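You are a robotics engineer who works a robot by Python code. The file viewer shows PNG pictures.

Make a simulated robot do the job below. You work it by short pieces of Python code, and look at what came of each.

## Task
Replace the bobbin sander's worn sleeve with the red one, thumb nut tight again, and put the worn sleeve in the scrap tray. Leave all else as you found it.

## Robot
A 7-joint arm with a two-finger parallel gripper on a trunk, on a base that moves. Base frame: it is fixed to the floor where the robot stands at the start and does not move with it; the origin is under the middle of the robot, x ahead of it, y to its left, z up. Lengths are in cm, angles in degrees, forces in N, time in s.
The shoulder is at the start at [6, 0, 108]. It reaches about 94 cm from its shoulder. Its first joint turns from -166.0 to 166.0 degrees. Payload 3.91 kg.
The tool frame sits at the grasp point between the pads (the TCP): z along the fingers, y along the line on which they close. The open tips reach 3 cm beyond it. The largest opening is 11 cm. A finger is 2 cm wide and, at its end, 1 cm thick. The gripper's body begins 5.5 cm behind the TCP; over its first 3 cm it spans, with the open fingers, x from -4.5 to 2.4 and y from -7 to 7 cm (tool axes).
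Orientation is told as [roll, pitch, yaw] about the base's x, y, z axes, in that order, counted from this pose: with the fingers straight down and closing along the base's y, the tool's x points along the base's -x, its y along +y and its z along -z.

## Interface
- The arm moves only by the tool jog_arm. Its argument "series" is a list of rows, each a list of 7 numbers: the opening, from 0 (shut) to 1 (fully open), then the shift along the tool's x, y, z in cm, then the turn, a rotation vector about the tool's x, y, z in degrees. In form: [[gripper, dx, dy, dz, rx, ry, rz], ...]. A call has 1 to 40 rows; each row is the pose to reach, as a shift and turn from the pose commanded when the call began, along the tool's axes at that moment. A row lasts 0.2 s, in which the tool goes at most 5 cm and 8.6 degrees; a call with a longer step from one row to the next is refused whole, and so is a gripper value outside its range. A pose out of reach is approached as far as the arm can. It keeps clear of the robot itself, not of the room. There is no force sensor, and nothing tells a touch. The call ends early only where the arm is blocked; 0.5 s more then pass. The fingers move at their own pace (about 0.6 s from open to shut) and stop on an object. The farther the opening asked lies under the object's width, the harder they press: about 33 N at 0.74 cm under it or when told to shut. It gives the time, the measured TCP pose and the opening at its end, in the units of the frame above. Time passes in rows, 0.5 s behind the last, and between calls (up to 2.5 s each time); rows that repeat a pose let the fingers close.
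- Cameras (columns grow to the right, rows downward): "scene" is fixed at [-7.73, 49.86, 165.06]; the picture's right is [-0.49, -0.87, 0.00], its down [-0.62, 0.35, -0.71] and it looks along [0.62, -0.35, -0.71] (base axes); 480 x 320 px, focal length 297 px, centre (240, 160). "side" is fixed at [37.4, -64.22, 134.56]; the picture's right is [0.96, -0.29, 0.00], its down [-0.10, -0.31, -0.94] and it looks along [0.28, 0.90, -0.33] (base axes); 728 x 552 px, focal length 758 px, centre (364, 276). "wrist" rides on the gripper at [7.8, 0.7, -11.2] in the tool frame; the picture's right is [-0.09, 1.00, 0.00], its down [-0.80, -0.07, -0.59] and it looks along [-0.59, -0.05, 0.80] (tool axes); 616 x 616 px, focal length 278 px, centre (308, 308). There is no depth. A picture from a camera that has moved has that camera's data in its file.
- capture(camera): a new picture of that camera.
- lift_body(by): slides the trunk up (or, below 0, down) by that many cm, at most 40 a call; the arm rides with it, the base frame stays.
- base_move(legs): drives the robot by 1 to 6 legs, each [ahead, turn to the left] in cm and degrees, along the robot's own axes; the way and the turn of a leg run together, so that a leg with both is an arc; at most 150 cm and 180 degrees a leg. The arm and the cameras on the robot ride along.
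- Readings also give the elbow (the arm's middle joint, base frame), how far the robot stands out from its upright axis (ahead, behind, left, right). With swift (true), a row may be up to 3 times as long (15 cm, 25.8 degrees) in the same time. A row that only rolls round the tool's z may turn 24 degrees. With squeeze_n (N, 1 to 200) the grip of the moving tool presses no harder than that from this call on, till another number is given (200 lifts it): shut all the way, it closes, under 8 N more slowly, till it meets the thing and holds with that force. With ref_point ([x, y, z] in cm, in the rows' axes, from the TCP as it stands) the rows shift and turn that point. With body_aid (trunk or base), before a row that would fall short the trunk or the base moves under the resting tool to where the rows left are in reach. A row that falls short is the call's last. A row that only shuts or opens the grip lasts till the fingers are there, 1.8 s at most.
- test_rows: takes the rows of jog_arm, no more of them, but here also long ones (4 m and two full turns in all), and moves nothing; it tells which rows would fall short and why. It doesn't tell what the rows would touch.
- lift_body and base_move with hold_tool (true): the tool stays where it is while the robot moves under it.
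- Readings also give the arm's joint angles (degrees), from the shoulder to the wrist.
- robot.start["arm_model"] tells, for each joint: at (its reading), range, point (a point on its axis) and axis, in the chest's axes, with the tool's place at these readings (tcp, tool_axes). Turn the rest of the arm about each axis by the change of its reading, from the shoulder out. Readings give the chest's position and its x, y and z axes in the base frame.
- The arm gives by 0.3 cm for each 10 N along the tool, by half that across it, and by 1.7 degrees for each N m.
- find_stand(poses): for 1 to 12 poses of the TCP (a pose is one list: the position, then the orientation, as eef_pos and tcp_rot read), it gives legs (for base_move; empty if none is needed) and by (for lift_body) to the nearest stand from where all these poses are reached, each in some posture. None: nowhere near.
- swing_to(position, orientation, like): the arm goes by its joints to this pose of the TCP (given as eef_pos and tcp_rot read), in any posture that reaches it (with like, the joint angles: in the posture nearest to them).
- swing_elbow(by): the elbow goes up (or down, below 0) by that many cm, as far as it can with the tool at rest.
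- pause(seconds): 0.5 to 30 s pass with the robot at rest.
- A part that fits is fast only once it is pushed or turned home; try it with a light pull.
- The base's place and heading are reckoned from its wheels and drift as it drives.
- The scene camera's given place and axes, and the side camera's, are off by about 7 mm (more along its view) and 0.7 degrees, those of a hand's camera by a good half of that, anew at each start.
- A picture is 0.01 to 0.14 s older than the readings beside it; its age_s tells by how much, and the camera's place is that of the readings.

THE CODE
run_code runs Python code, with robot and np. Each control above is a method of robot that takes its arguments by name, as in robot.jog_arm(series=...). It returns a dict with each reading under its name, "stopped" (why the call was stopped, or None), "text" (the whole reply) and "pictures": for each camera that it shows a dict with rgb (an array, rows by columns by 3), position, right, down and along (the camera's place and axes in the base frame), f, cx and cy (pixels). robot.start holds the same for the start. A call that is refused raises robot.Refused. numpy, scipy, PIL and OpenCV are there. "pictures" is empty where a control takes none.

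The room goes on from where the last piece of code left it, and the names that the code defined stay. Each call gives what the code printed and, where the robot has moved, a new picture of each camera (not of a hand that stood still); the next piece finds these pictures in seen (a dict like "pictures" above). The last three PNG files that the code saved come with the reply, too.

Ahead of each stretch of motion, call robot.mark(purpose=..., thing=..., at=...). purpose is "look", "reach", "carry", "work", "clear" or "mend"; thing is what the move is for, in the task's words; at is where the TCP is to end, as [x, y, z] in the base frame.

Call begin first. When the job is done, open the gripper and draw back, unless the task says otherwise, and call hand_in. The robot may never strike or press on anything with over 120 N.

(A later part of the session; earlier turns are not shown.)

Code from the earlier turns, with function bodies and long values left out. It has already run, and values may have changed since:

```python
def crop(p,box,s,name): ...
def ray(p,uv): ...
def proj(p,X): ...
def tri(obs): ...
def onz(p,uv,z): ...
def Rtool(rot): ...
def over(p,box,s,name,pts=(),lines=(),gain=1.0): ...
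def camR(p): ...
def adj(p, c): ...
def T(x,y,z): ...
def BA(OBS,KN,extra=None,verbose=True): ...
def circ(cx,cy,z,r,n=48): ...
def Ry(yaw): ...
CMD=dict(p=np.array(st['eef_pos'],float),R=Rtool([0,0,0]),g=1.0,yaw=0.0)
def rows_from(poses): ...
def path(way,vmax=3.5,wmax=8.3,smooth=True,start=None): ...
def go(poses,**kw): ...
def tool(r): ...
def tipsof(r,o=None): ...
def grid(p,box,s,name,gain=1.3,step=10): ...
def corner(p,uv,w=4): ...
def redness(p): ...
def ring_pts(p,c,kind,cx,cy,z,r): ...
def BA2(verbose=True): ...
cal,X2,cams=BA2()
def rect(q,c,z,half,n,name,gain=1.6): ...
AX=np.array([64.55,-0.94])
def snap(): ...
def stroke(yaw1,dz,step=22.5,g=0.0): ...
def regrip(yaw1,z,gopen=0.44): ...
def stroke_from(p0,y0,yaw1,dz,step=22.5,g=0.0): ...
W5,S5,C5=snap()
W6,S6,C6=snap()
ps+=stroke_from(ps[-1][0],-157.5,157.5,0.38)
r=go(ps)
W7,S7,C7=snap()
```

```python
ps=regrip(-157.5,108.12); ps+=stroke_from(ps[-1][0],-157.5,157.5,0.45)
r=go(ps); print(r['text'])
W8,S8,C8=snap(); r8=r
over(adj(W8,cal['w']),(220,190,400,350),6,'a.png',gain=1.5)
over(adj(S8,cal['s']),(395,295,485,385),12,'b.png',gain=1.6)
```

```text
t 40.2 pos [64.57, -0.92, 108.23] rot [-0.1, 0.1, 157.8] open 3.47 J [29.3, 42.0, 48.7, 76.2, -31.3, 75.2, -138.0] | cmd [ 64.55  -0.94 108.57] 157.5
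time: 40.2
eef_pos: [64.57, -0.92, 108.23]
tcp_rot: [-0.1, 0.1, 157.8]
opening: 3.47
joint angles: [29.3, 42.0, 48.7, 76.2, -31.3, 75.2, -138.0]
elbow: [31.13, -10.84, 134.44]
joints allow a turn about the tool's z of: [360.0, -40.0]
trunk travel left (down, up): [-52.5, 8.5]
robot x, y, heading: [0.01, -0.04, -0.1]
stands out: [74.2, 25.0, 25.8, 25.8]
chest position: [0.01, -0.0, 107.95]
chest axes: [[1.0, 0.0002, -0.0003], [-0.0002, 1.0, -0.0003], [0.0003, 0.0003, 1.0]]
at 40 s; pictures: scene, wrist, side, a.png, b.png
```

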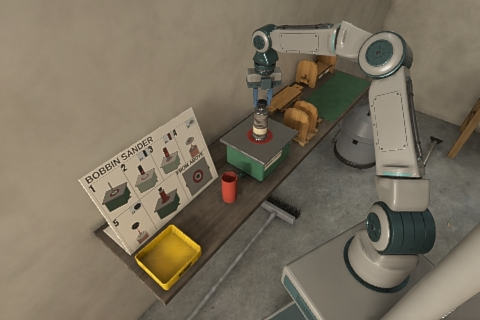

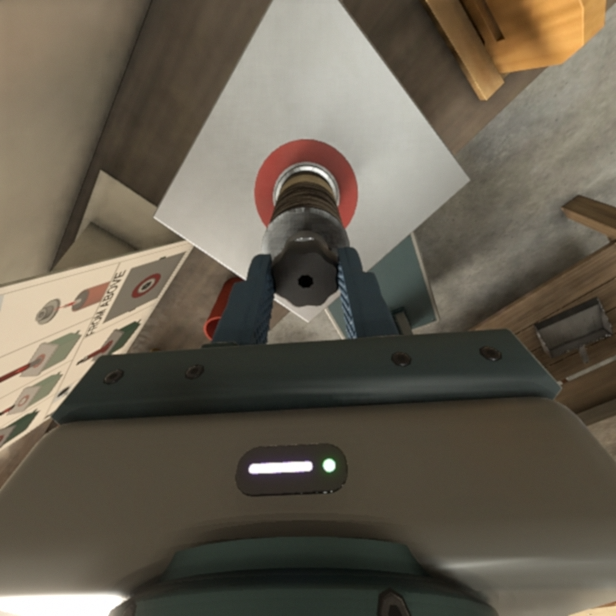

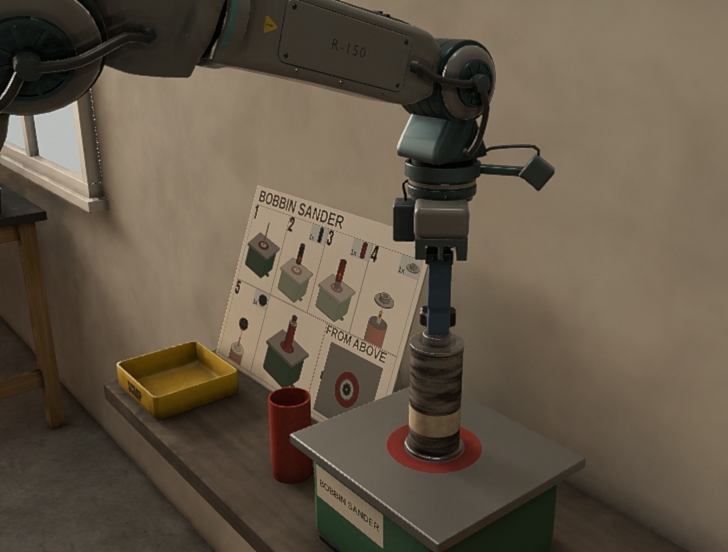

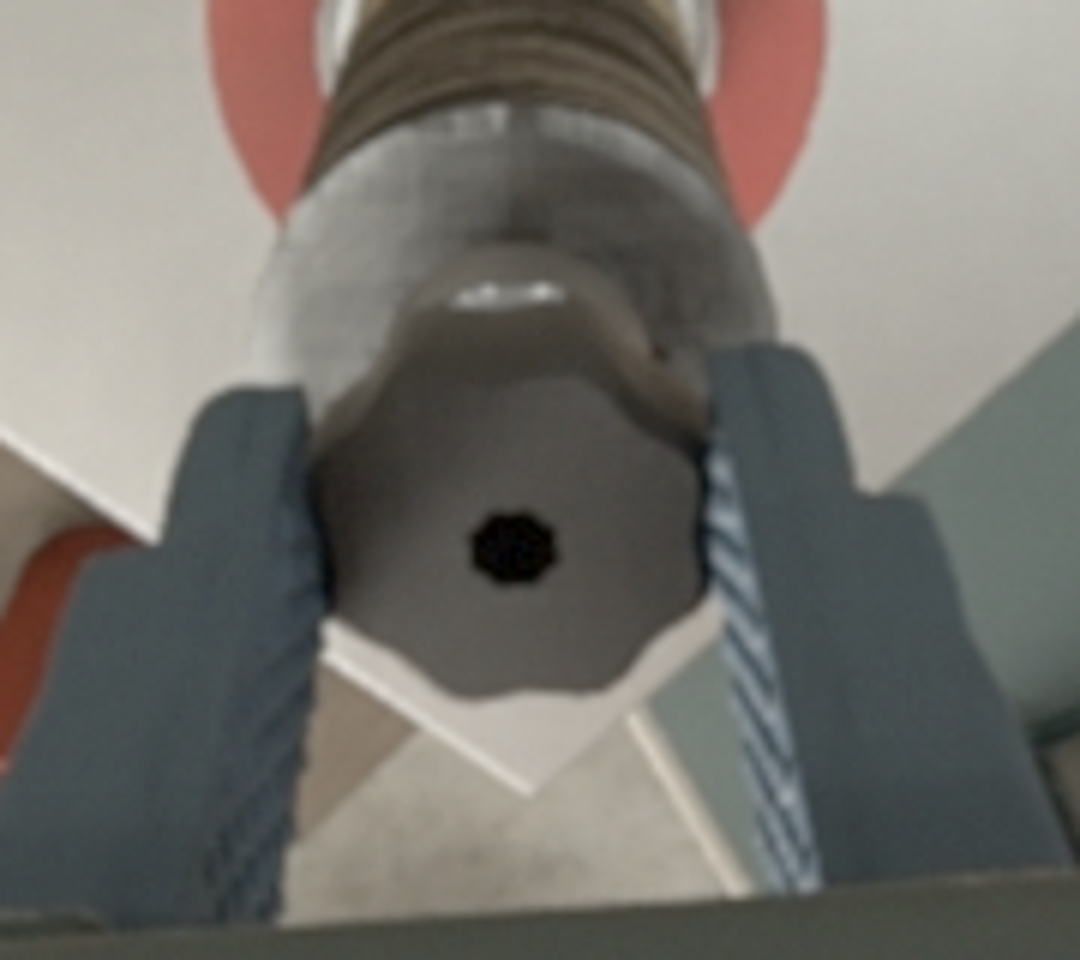

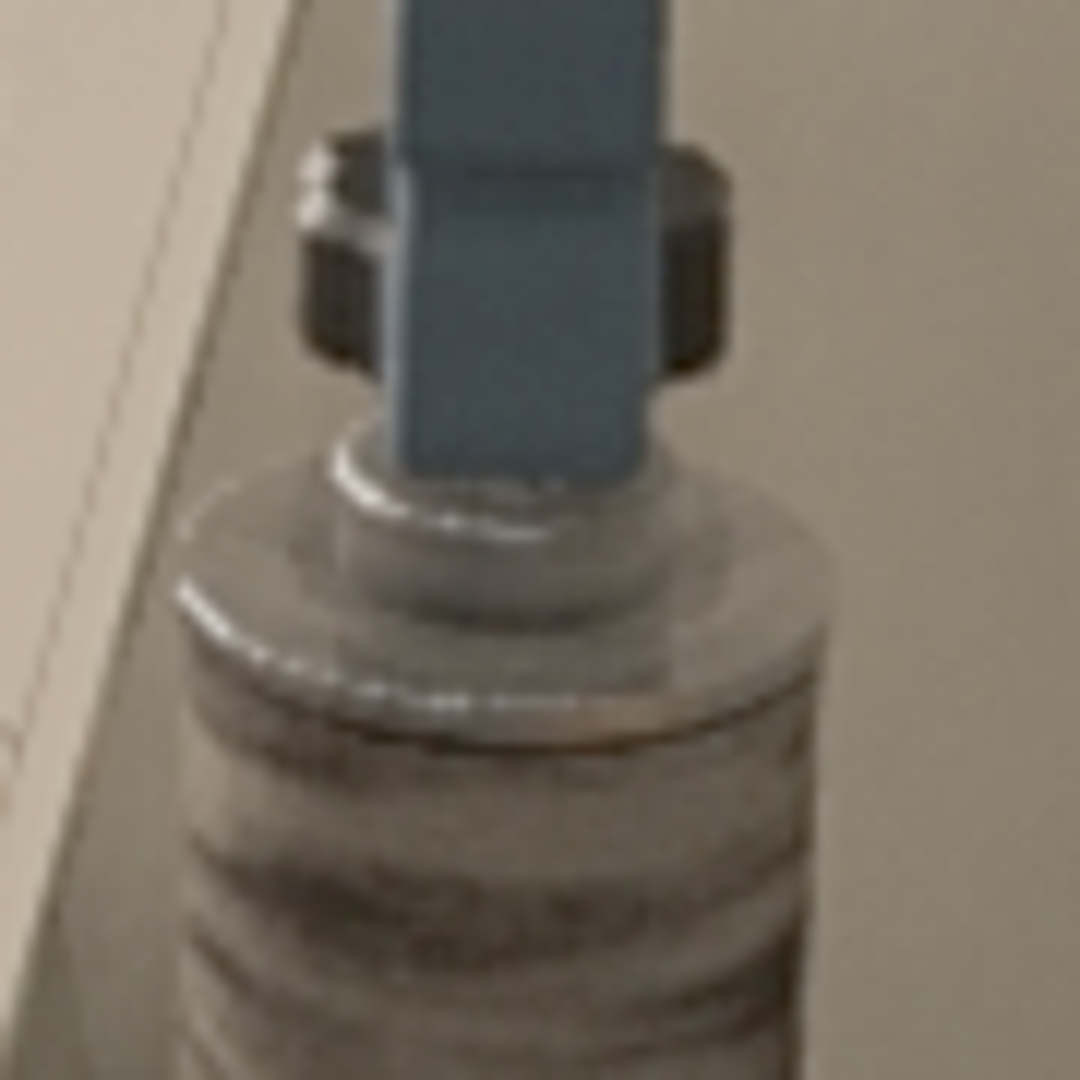

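```python
NST=5
for i in range(2):
    z=107.66+0.112*NST
    ps=regrip(-157.5,z); ps+=stroke_from(ps[-1][0],-157.5,157.5,0.45)
    r=go(ps); NST+=1
    lag=CMD['p'][2]-r['eef_pos'][2]; print(NST,'lag',lag)
    if lag<0.2 or r['stopped']: break
W9,S9,C9=snap(); r9=r
over(adj(W9,cal['w']),(220,190,400,350),6,'a.png',gain=1.5)
over(adj(S9,cal['s']),(395,295,485,385),12,'b.png',gain=1.6)
```

```text
t 47.5 pos [64.72, -0.9, 108.83] rot [0.2, 0.2, 157.4] open 3.47 J [29.0, 42.0, 48.9, 75.6, -31.6, 76.0, -137.7] | cmd [ 64.55  -0.94 108.67] 157.5
6 lag -0.1599999999999966
at 48 s; pictures: scene, wrist, side, a.png, b.png
```

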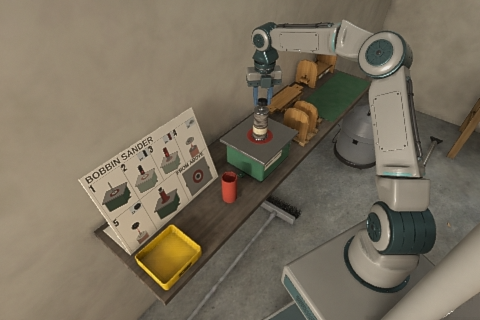

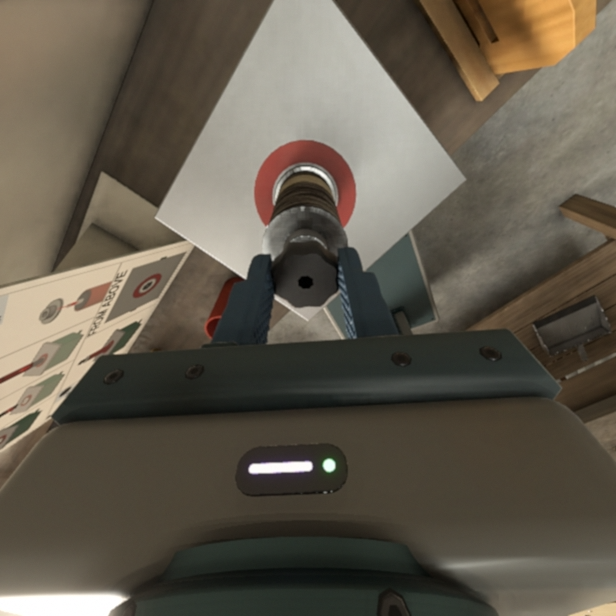

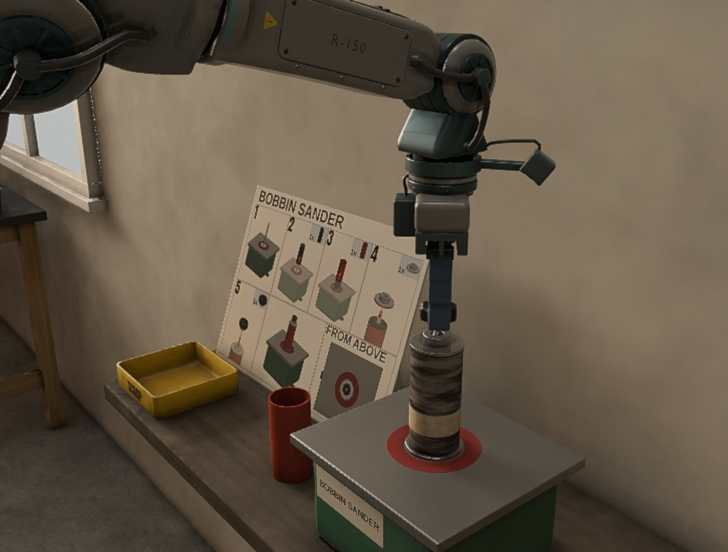

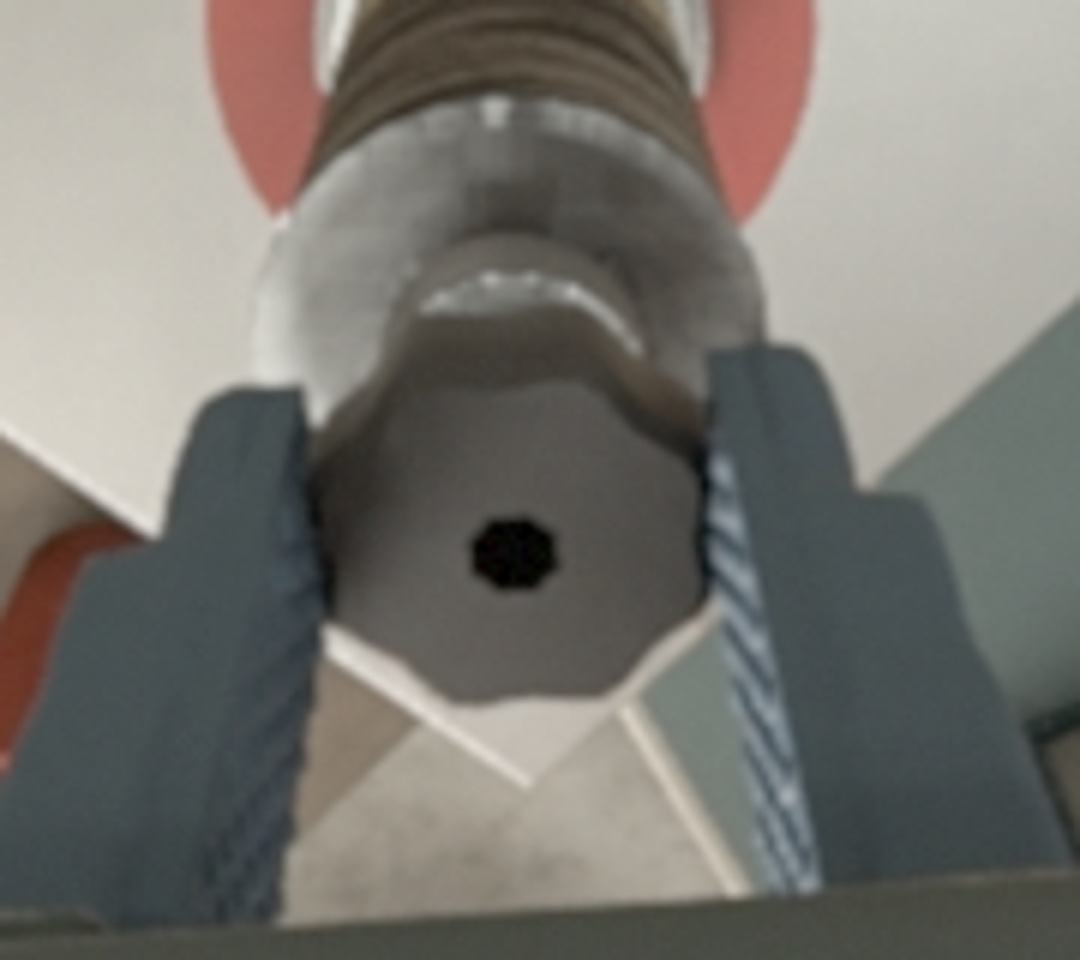

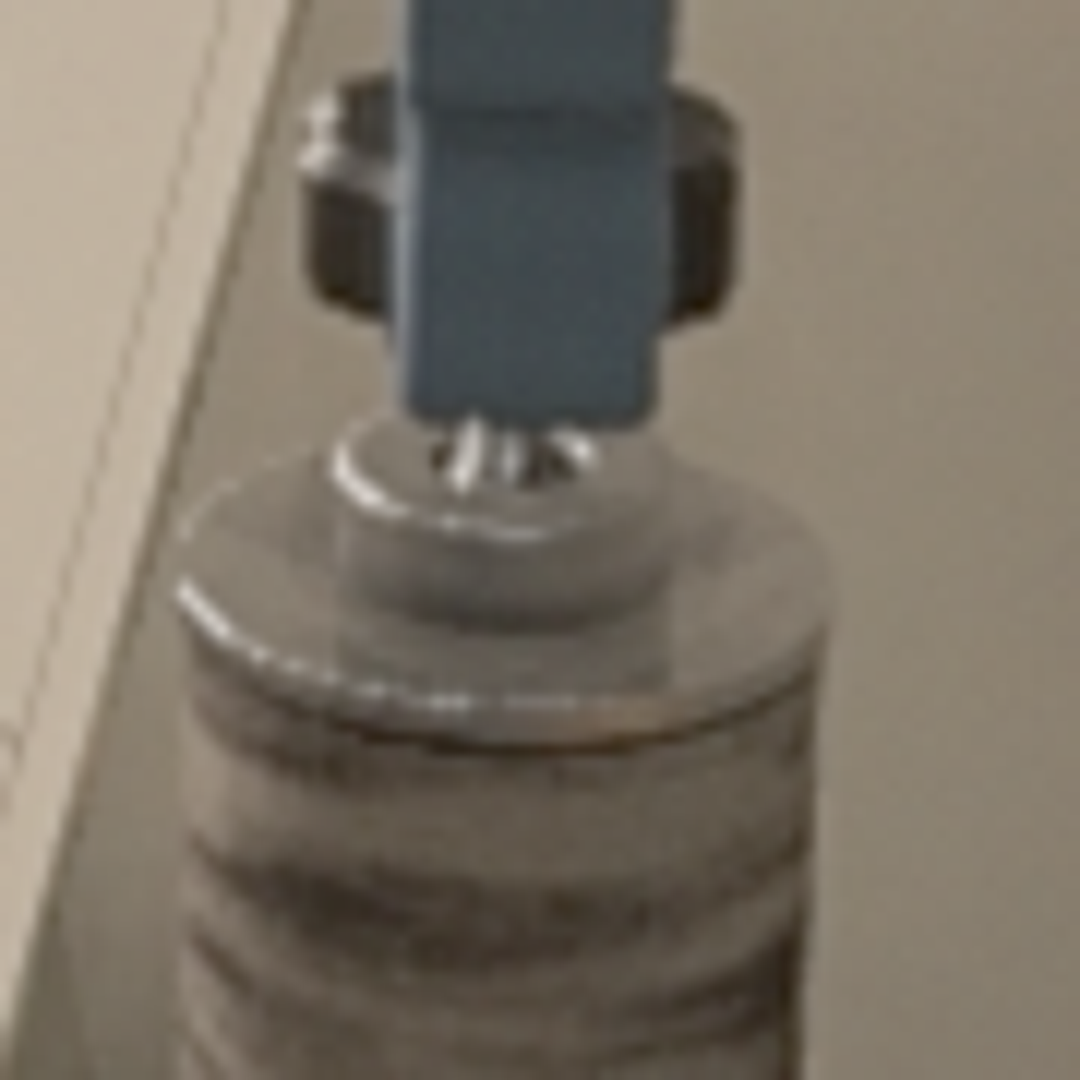

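```python
U=np.array([.365,-.931]);N=np.array([.931,.365])
PN=AX+8.0*U+7.0*N; PW=AX+7.9*U-6.9*N
print(PN,PW)
ps=path([((*AX,111.3),157.5,0),((*PN,110.0),157.5,0),((*PN,96.0),157.5,0)],vmax=3.0)
ps+=[(np.array([*PN,95.2]),157.5,0),(np.array([*PN,94.72]),157.5,0)]
for p in ps: print(np.round(p[0],2))
print(robot.test_rows(series=rows_from(ps))['text'])
Sa=adj(S9,cal['s'])
L=[circ(*AX,104.2,1.4),circ(*AX,103.3,1.4),circ(*AX,103.3,2.75),circ(*AX,102.95,2.75)]
over(Sa,(395,295,485,385),12,'b.png',lines=L,gain=1.6)
# extents of hand seen from the side
p9,R9=tool(r9)
L=[[p9+R9@np.array([x,0,z]) for z in(-5.5,-16)] for x in(-4.5,-5.5,2.4,7.8,11)]+[[p9+R9@np.array([x,0,z]) for x in(-6,12)] for z in(-5.5,-8.5,-11.2)]
over(Sa,(370,100,580,350),4.5,'a.png',lines=L,gain=1.6)
```

```text
[73.987 -5.833] [ 61.0096 -10.8134]
[ 64.56  -0.94 109.77]
[ 65.65  -1.51 111.09]
[ 68.08  -2.77 110.81]
[ 70.56  -4.06 110.47]
[ 72.97  -5.31 110.06]
[ 73.99  -5.83 108.26]
[ 73.99  -5.83 105.45]
[ 73.99  -5.83 102.64]
[73.99 -5.83 99.83]
[73.99 -5.83 97.1 ]
[73.99 -5.83 96.  ]
[73.99 -5.83 95.2 ]
[73.99 -5.83 94.72]
every row is in reach
at 48 s; pictures: scene, wrist, side, b.png, a.png
```

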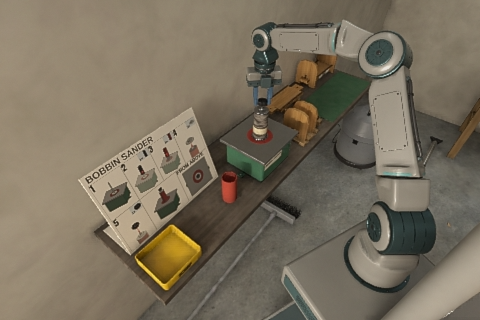

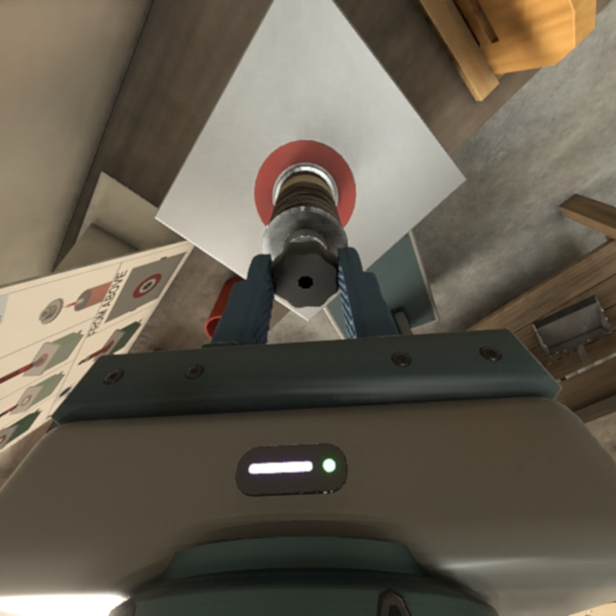

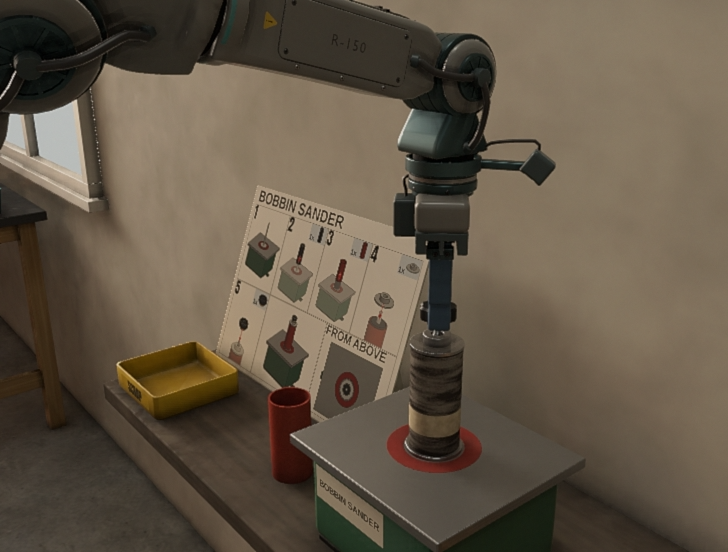

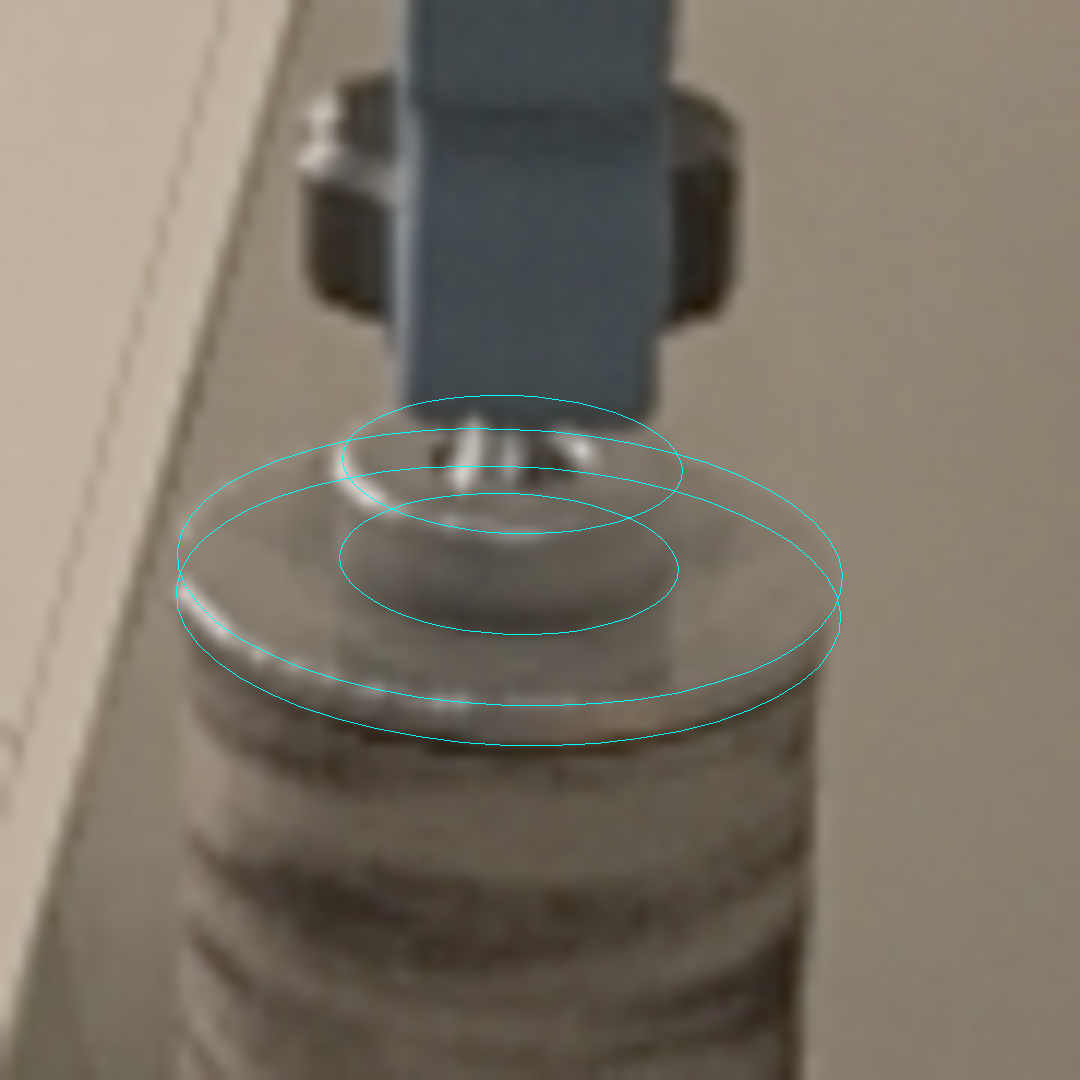

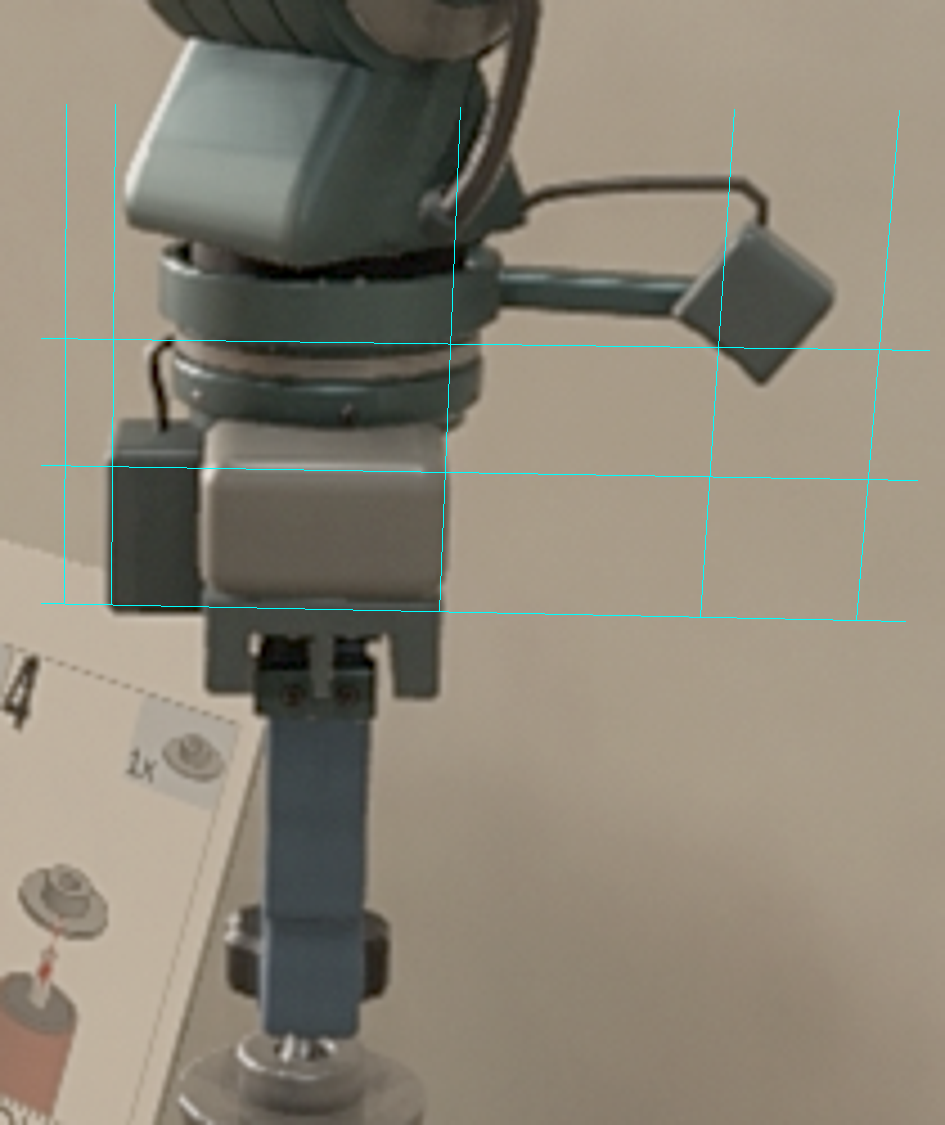

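```python
robot.mark(purpose='carry',thing='thumb nut',at=[*map(float,PN.round(1)),94.8])
ps=path([((*AX,112.0),157.5,0),((*PN,111.0),157.5,0),((*PN,96.0),157.5,0)],vmax=3.0)
ps+=[(np.array([*PN,95.2]),157.5,0),(np.array([*PN,94.75]),157.5,0)]
r=go(ps); r10=r
W10,S10,C10=snap()
Sa=adj(S10,cal['s'])
L=[circ(*PN,91.35,1.1),circ(*PN,93.37,1.8)]
over(Sa,(490,400,590,490),10,'a.png',lines=L,gain=1.6)
over(Sa,(395,295,485,385),12,'b.png',pts=[(*AX,z) for z in (104.2,105,106)],gain=1.6)
over(adj(W10,cal['w']),(220,190,400,350),6,'c.png',gain=1.5)
```

```text
t 50.5 pos [74.1, -5.84, 94.88] rot [0.1, 0.0, 157.4] open 3.47 J [21.9, 64.3, 42.7, 52.9, -39.5, 74.5, -145.1] | cmd [73.99 -5.83 94.75] 157.5
at 50 s; pictures: scene, wrist, side, a.png, b.png, c.png
```

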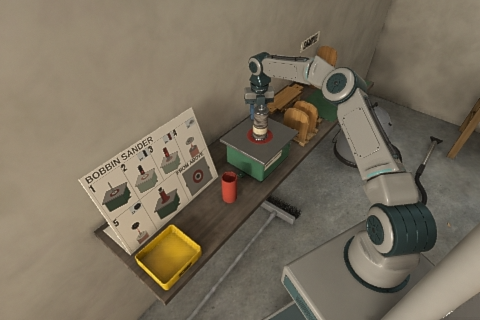

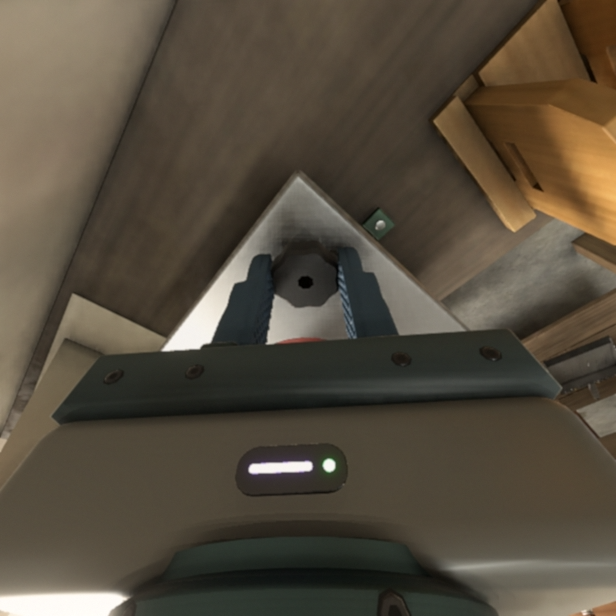

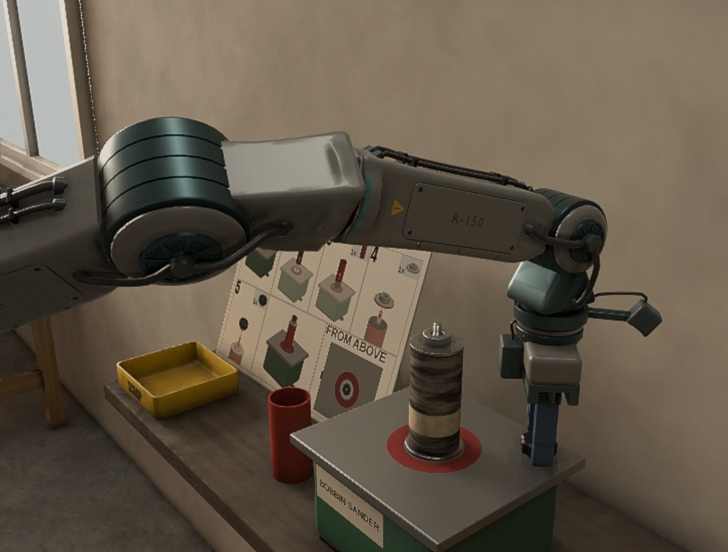

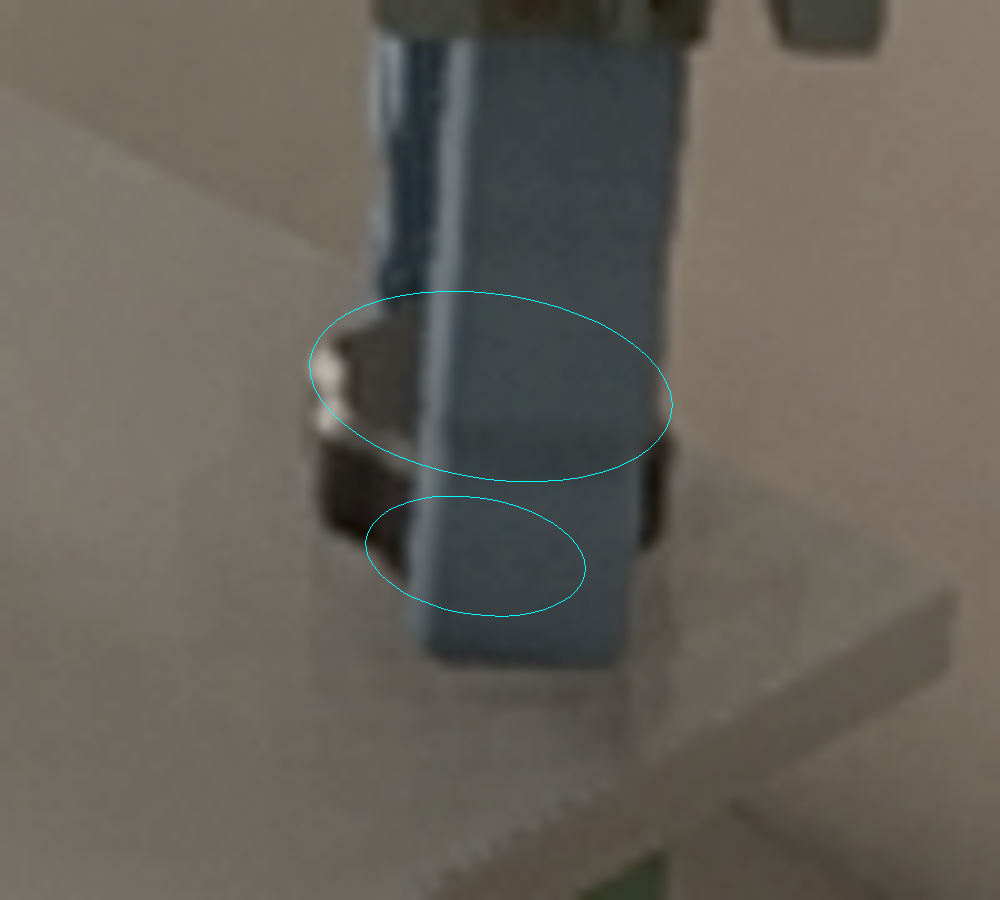

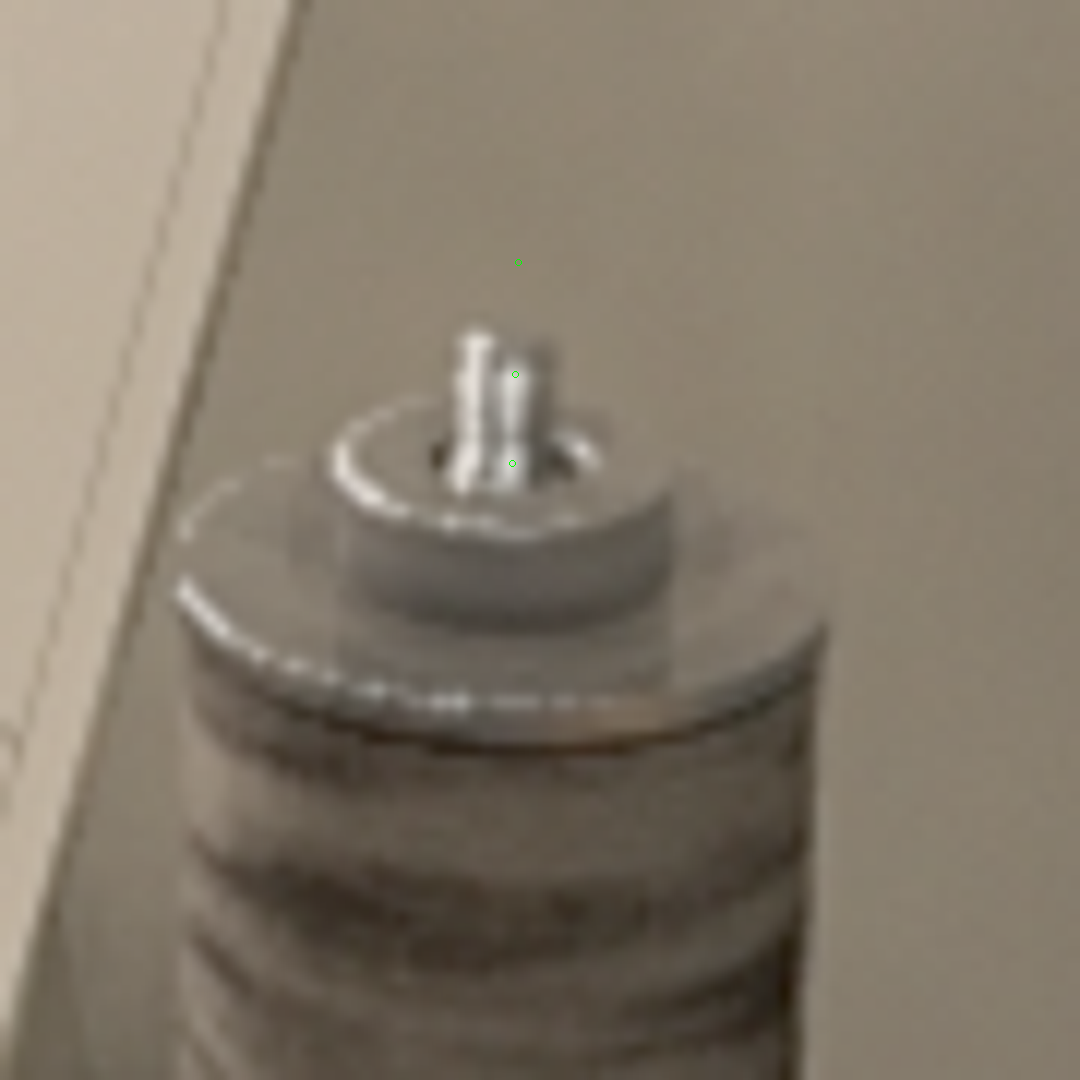

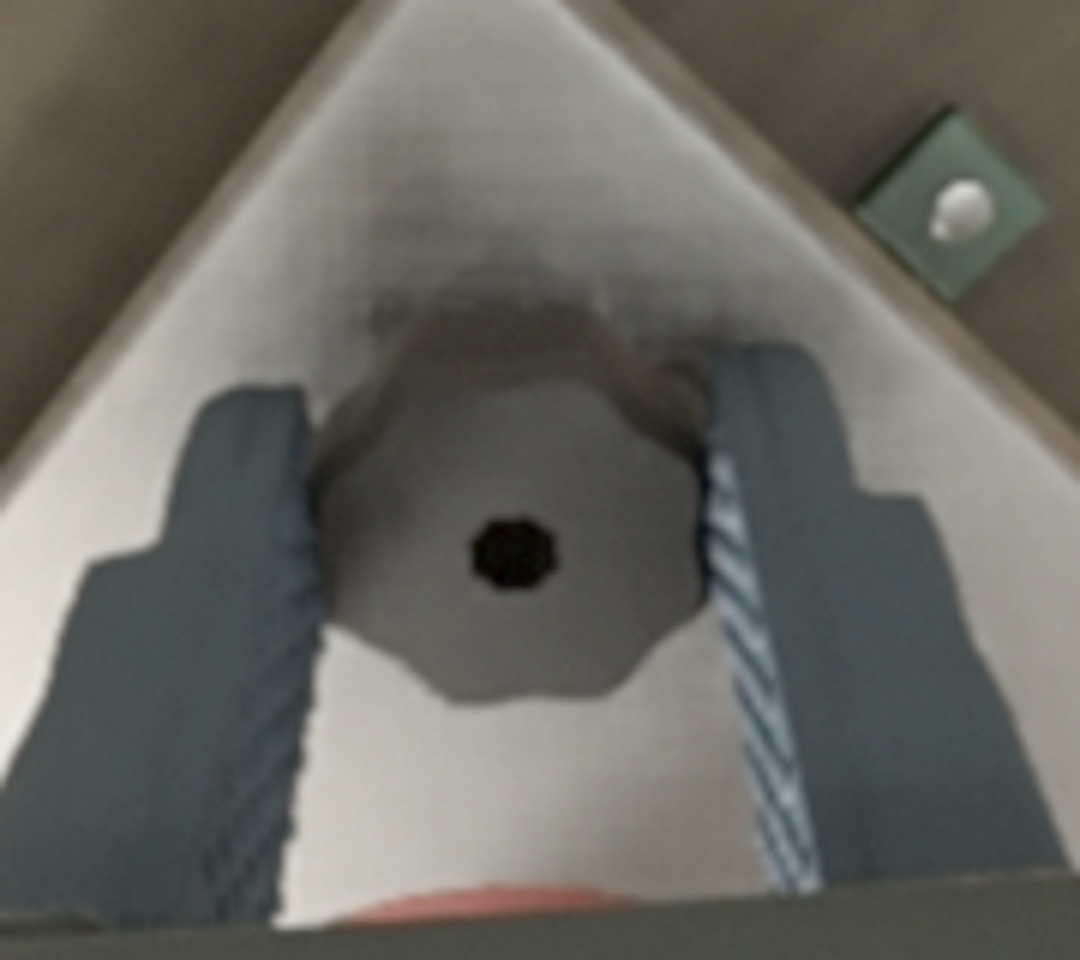

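```python
NUT_TCP=np.array(r10['eef_pos']); 
CMD['p']=CMD['p']+np.array([0.12,0.0,0.13])
robot.mark(purpose='reach',thing='washer',at=[64.55,-0.94,106.5])
p0=CMD['p'].copy()
ps=[(p0,157.5,0.44)]
ps+=path([((p0[0],p0[1],104),157.5,0.44),((p0[0]-.5,p0[1],110.5),140,0.44),((*AX,110.5),78,0.40),((*AX,107.5),70,0.40)],vmax=3.5,start=(p0,157.5,0.44))
ps+=[(np.array([*AX,106.5]),70,0.40)]
for p in ps: print(np.round(p[0],2),round(p[1],1))
r=go(ps); r11=r
W11,S11,C11=snap()
Sa=adj(S11,cal['s'])
over(Sa,(490,400,590,490),10,'a.png',lines=[circ(*NUT_TCP[:2],91.35,1.1),circ(*NUT_TCP[:2],93.37,1.8)],gain=1.6)
over(Sa,(395,285,485,375),12,'b.png',pts=tipsof(r),gain=1.6)
over(adj(W11,cal['w']),(220,190,400,350),6,'c.png',lines=[circ(*AX,104.2,1.4),circ(*AX,103.3,2.75),circ(*AX,105.25,.4)],gain=1.5)
```

```text
[74.11 -5.83 94.88] 157.5
[74.11 -5.83 96.22] 157.5
[74.11 -5.83 99.48] 157.5
[ 74.1   -5.83 102.81] 157.2
[ 73.96  -5.83 105.91] 152.4
[ 73.73  -5.83 108.85] 144.4
[ 73.08  -5.55 110.46] 136.5
[ 71.93  -4.93 110.5 ] 128.5
[ 70.77  -4.3  110.5 ] 120.6
[ 69.61  -3.67 110.5 ] 112.7
[ 68.45  -3.05 110.5 ] 104.7
[ 67.29  -2.42 110.5 ] 96.8
[ 66.13  -1.8  110.5 ] 88.8
[ 65.01  -1.19 110.41] 80.9
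[ 64.55  -0.94 108.69] 73.2
[ 64.55  -0.94 107.5 ] 70.0
[ 64.55  -0.94 106.5 ] 70
t 54.5 pos [64.65, -1.07, 106.37] rot [0.0, 0.2, 69.8] open 4.39 J [20.6, 38.2, 32.0, 78.1, -20.6, 69.4, -56.8] | cmd [ 64.55  -0.94 106.5 ] 70
at 55 s; pictures: scene, wrist, side, a.png, b.png, c.png
```

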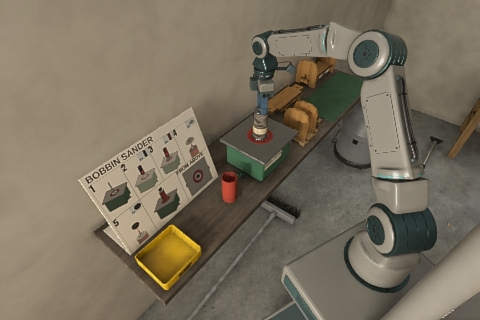

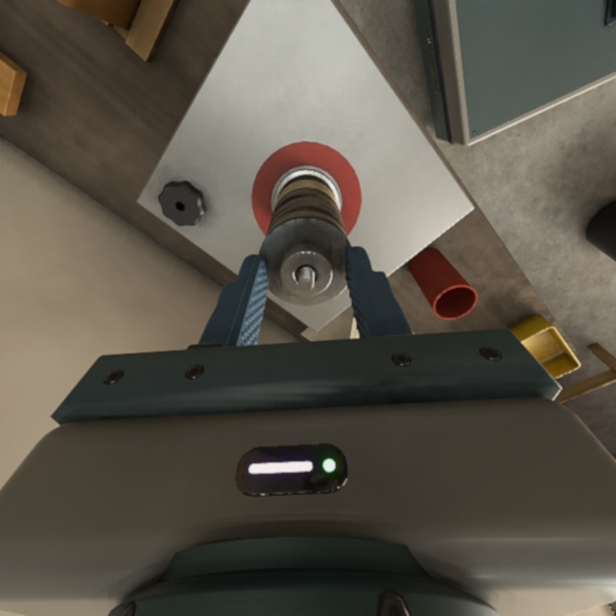

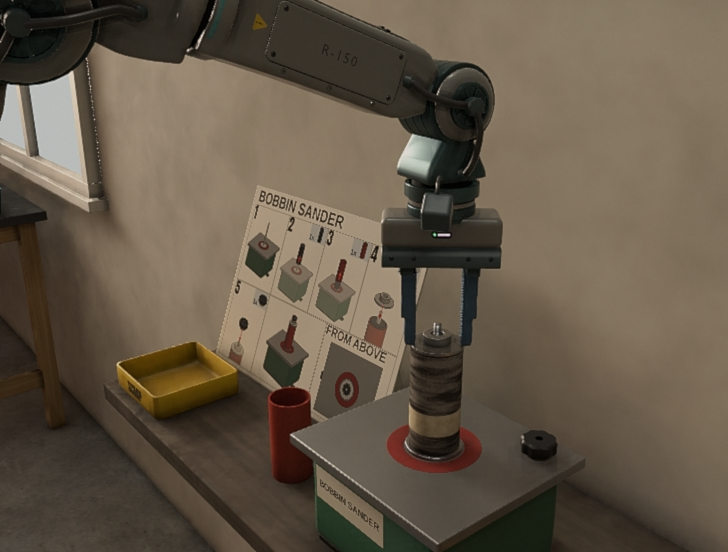

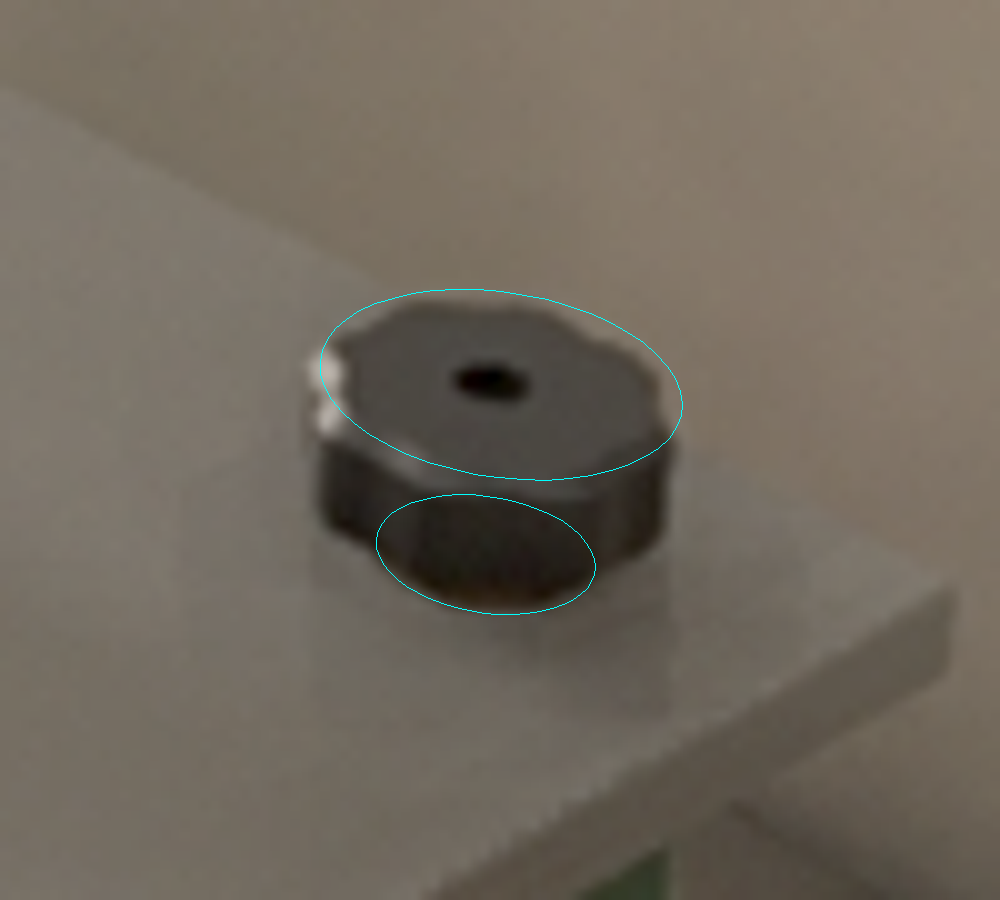

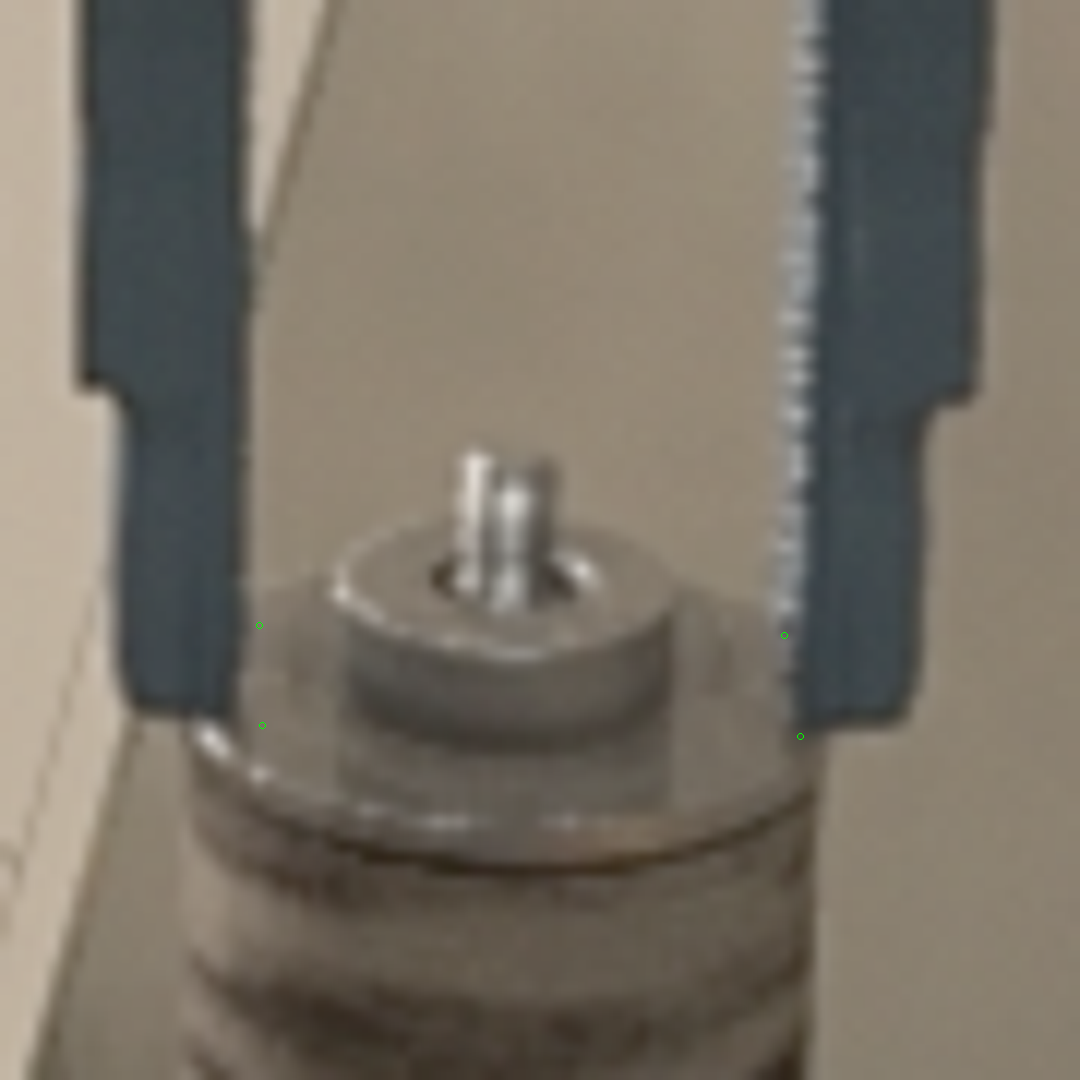

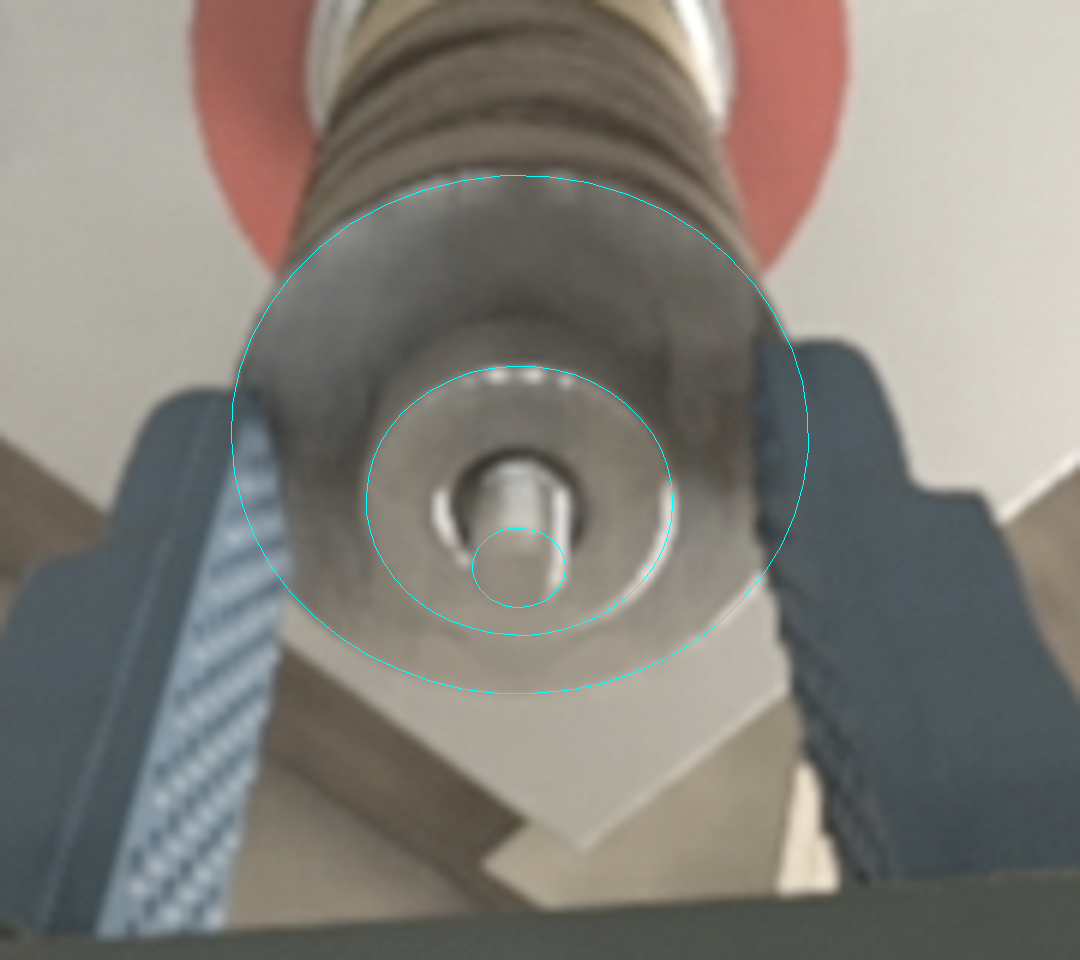

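```python
CMD['p']=CMD['p']+np.array([0.05,-0.08,-0.08])
pg=np.array([*AX,106.47])
r=go([(pg,70,0.33),(pg,70,0.0)]); r12=r
if 2.4<r['opening']<3.0:
    robot.mark(purpose='carry',thing='washer',at=[*map(float,PW.round(1)),94.9])
    r=go(path([((*AX,110.3),70,0)],vmax=2.0))
r13=r
W13,S13,C13=snap()
Sa=adj(S13,cal['s'])
over(Sa,(395,275,485,365),12,'b.png',pts=tipsof(r),gain=1.6)
over(adj(W13,cal['w']),(220,170,400,330),6,'c.png',gain=1.5)
```

```text
t 55.2 pos [64.63, -0.98, 106.38] rot [-0.2, 0.1, 69.9] open 2.66 J [20.6, 38.0, 32.0, 78.3, -20.6, 69.3, -56.7] | cmd [ 64.55  -0.94 106.47] 70
t 56.4 pos [64.36, -0.92, 110.38] rot [-0.1, 0.1, 69.9] open 2.66 J [20.5, 36.4, 32.4, 74.5, -19.4, 74.4, -57.9] | cmd [ 64.55  -0.94 110.3 ] 70.0
at 56 s; pictures: scene, wrist, side, b.png, c.png
```

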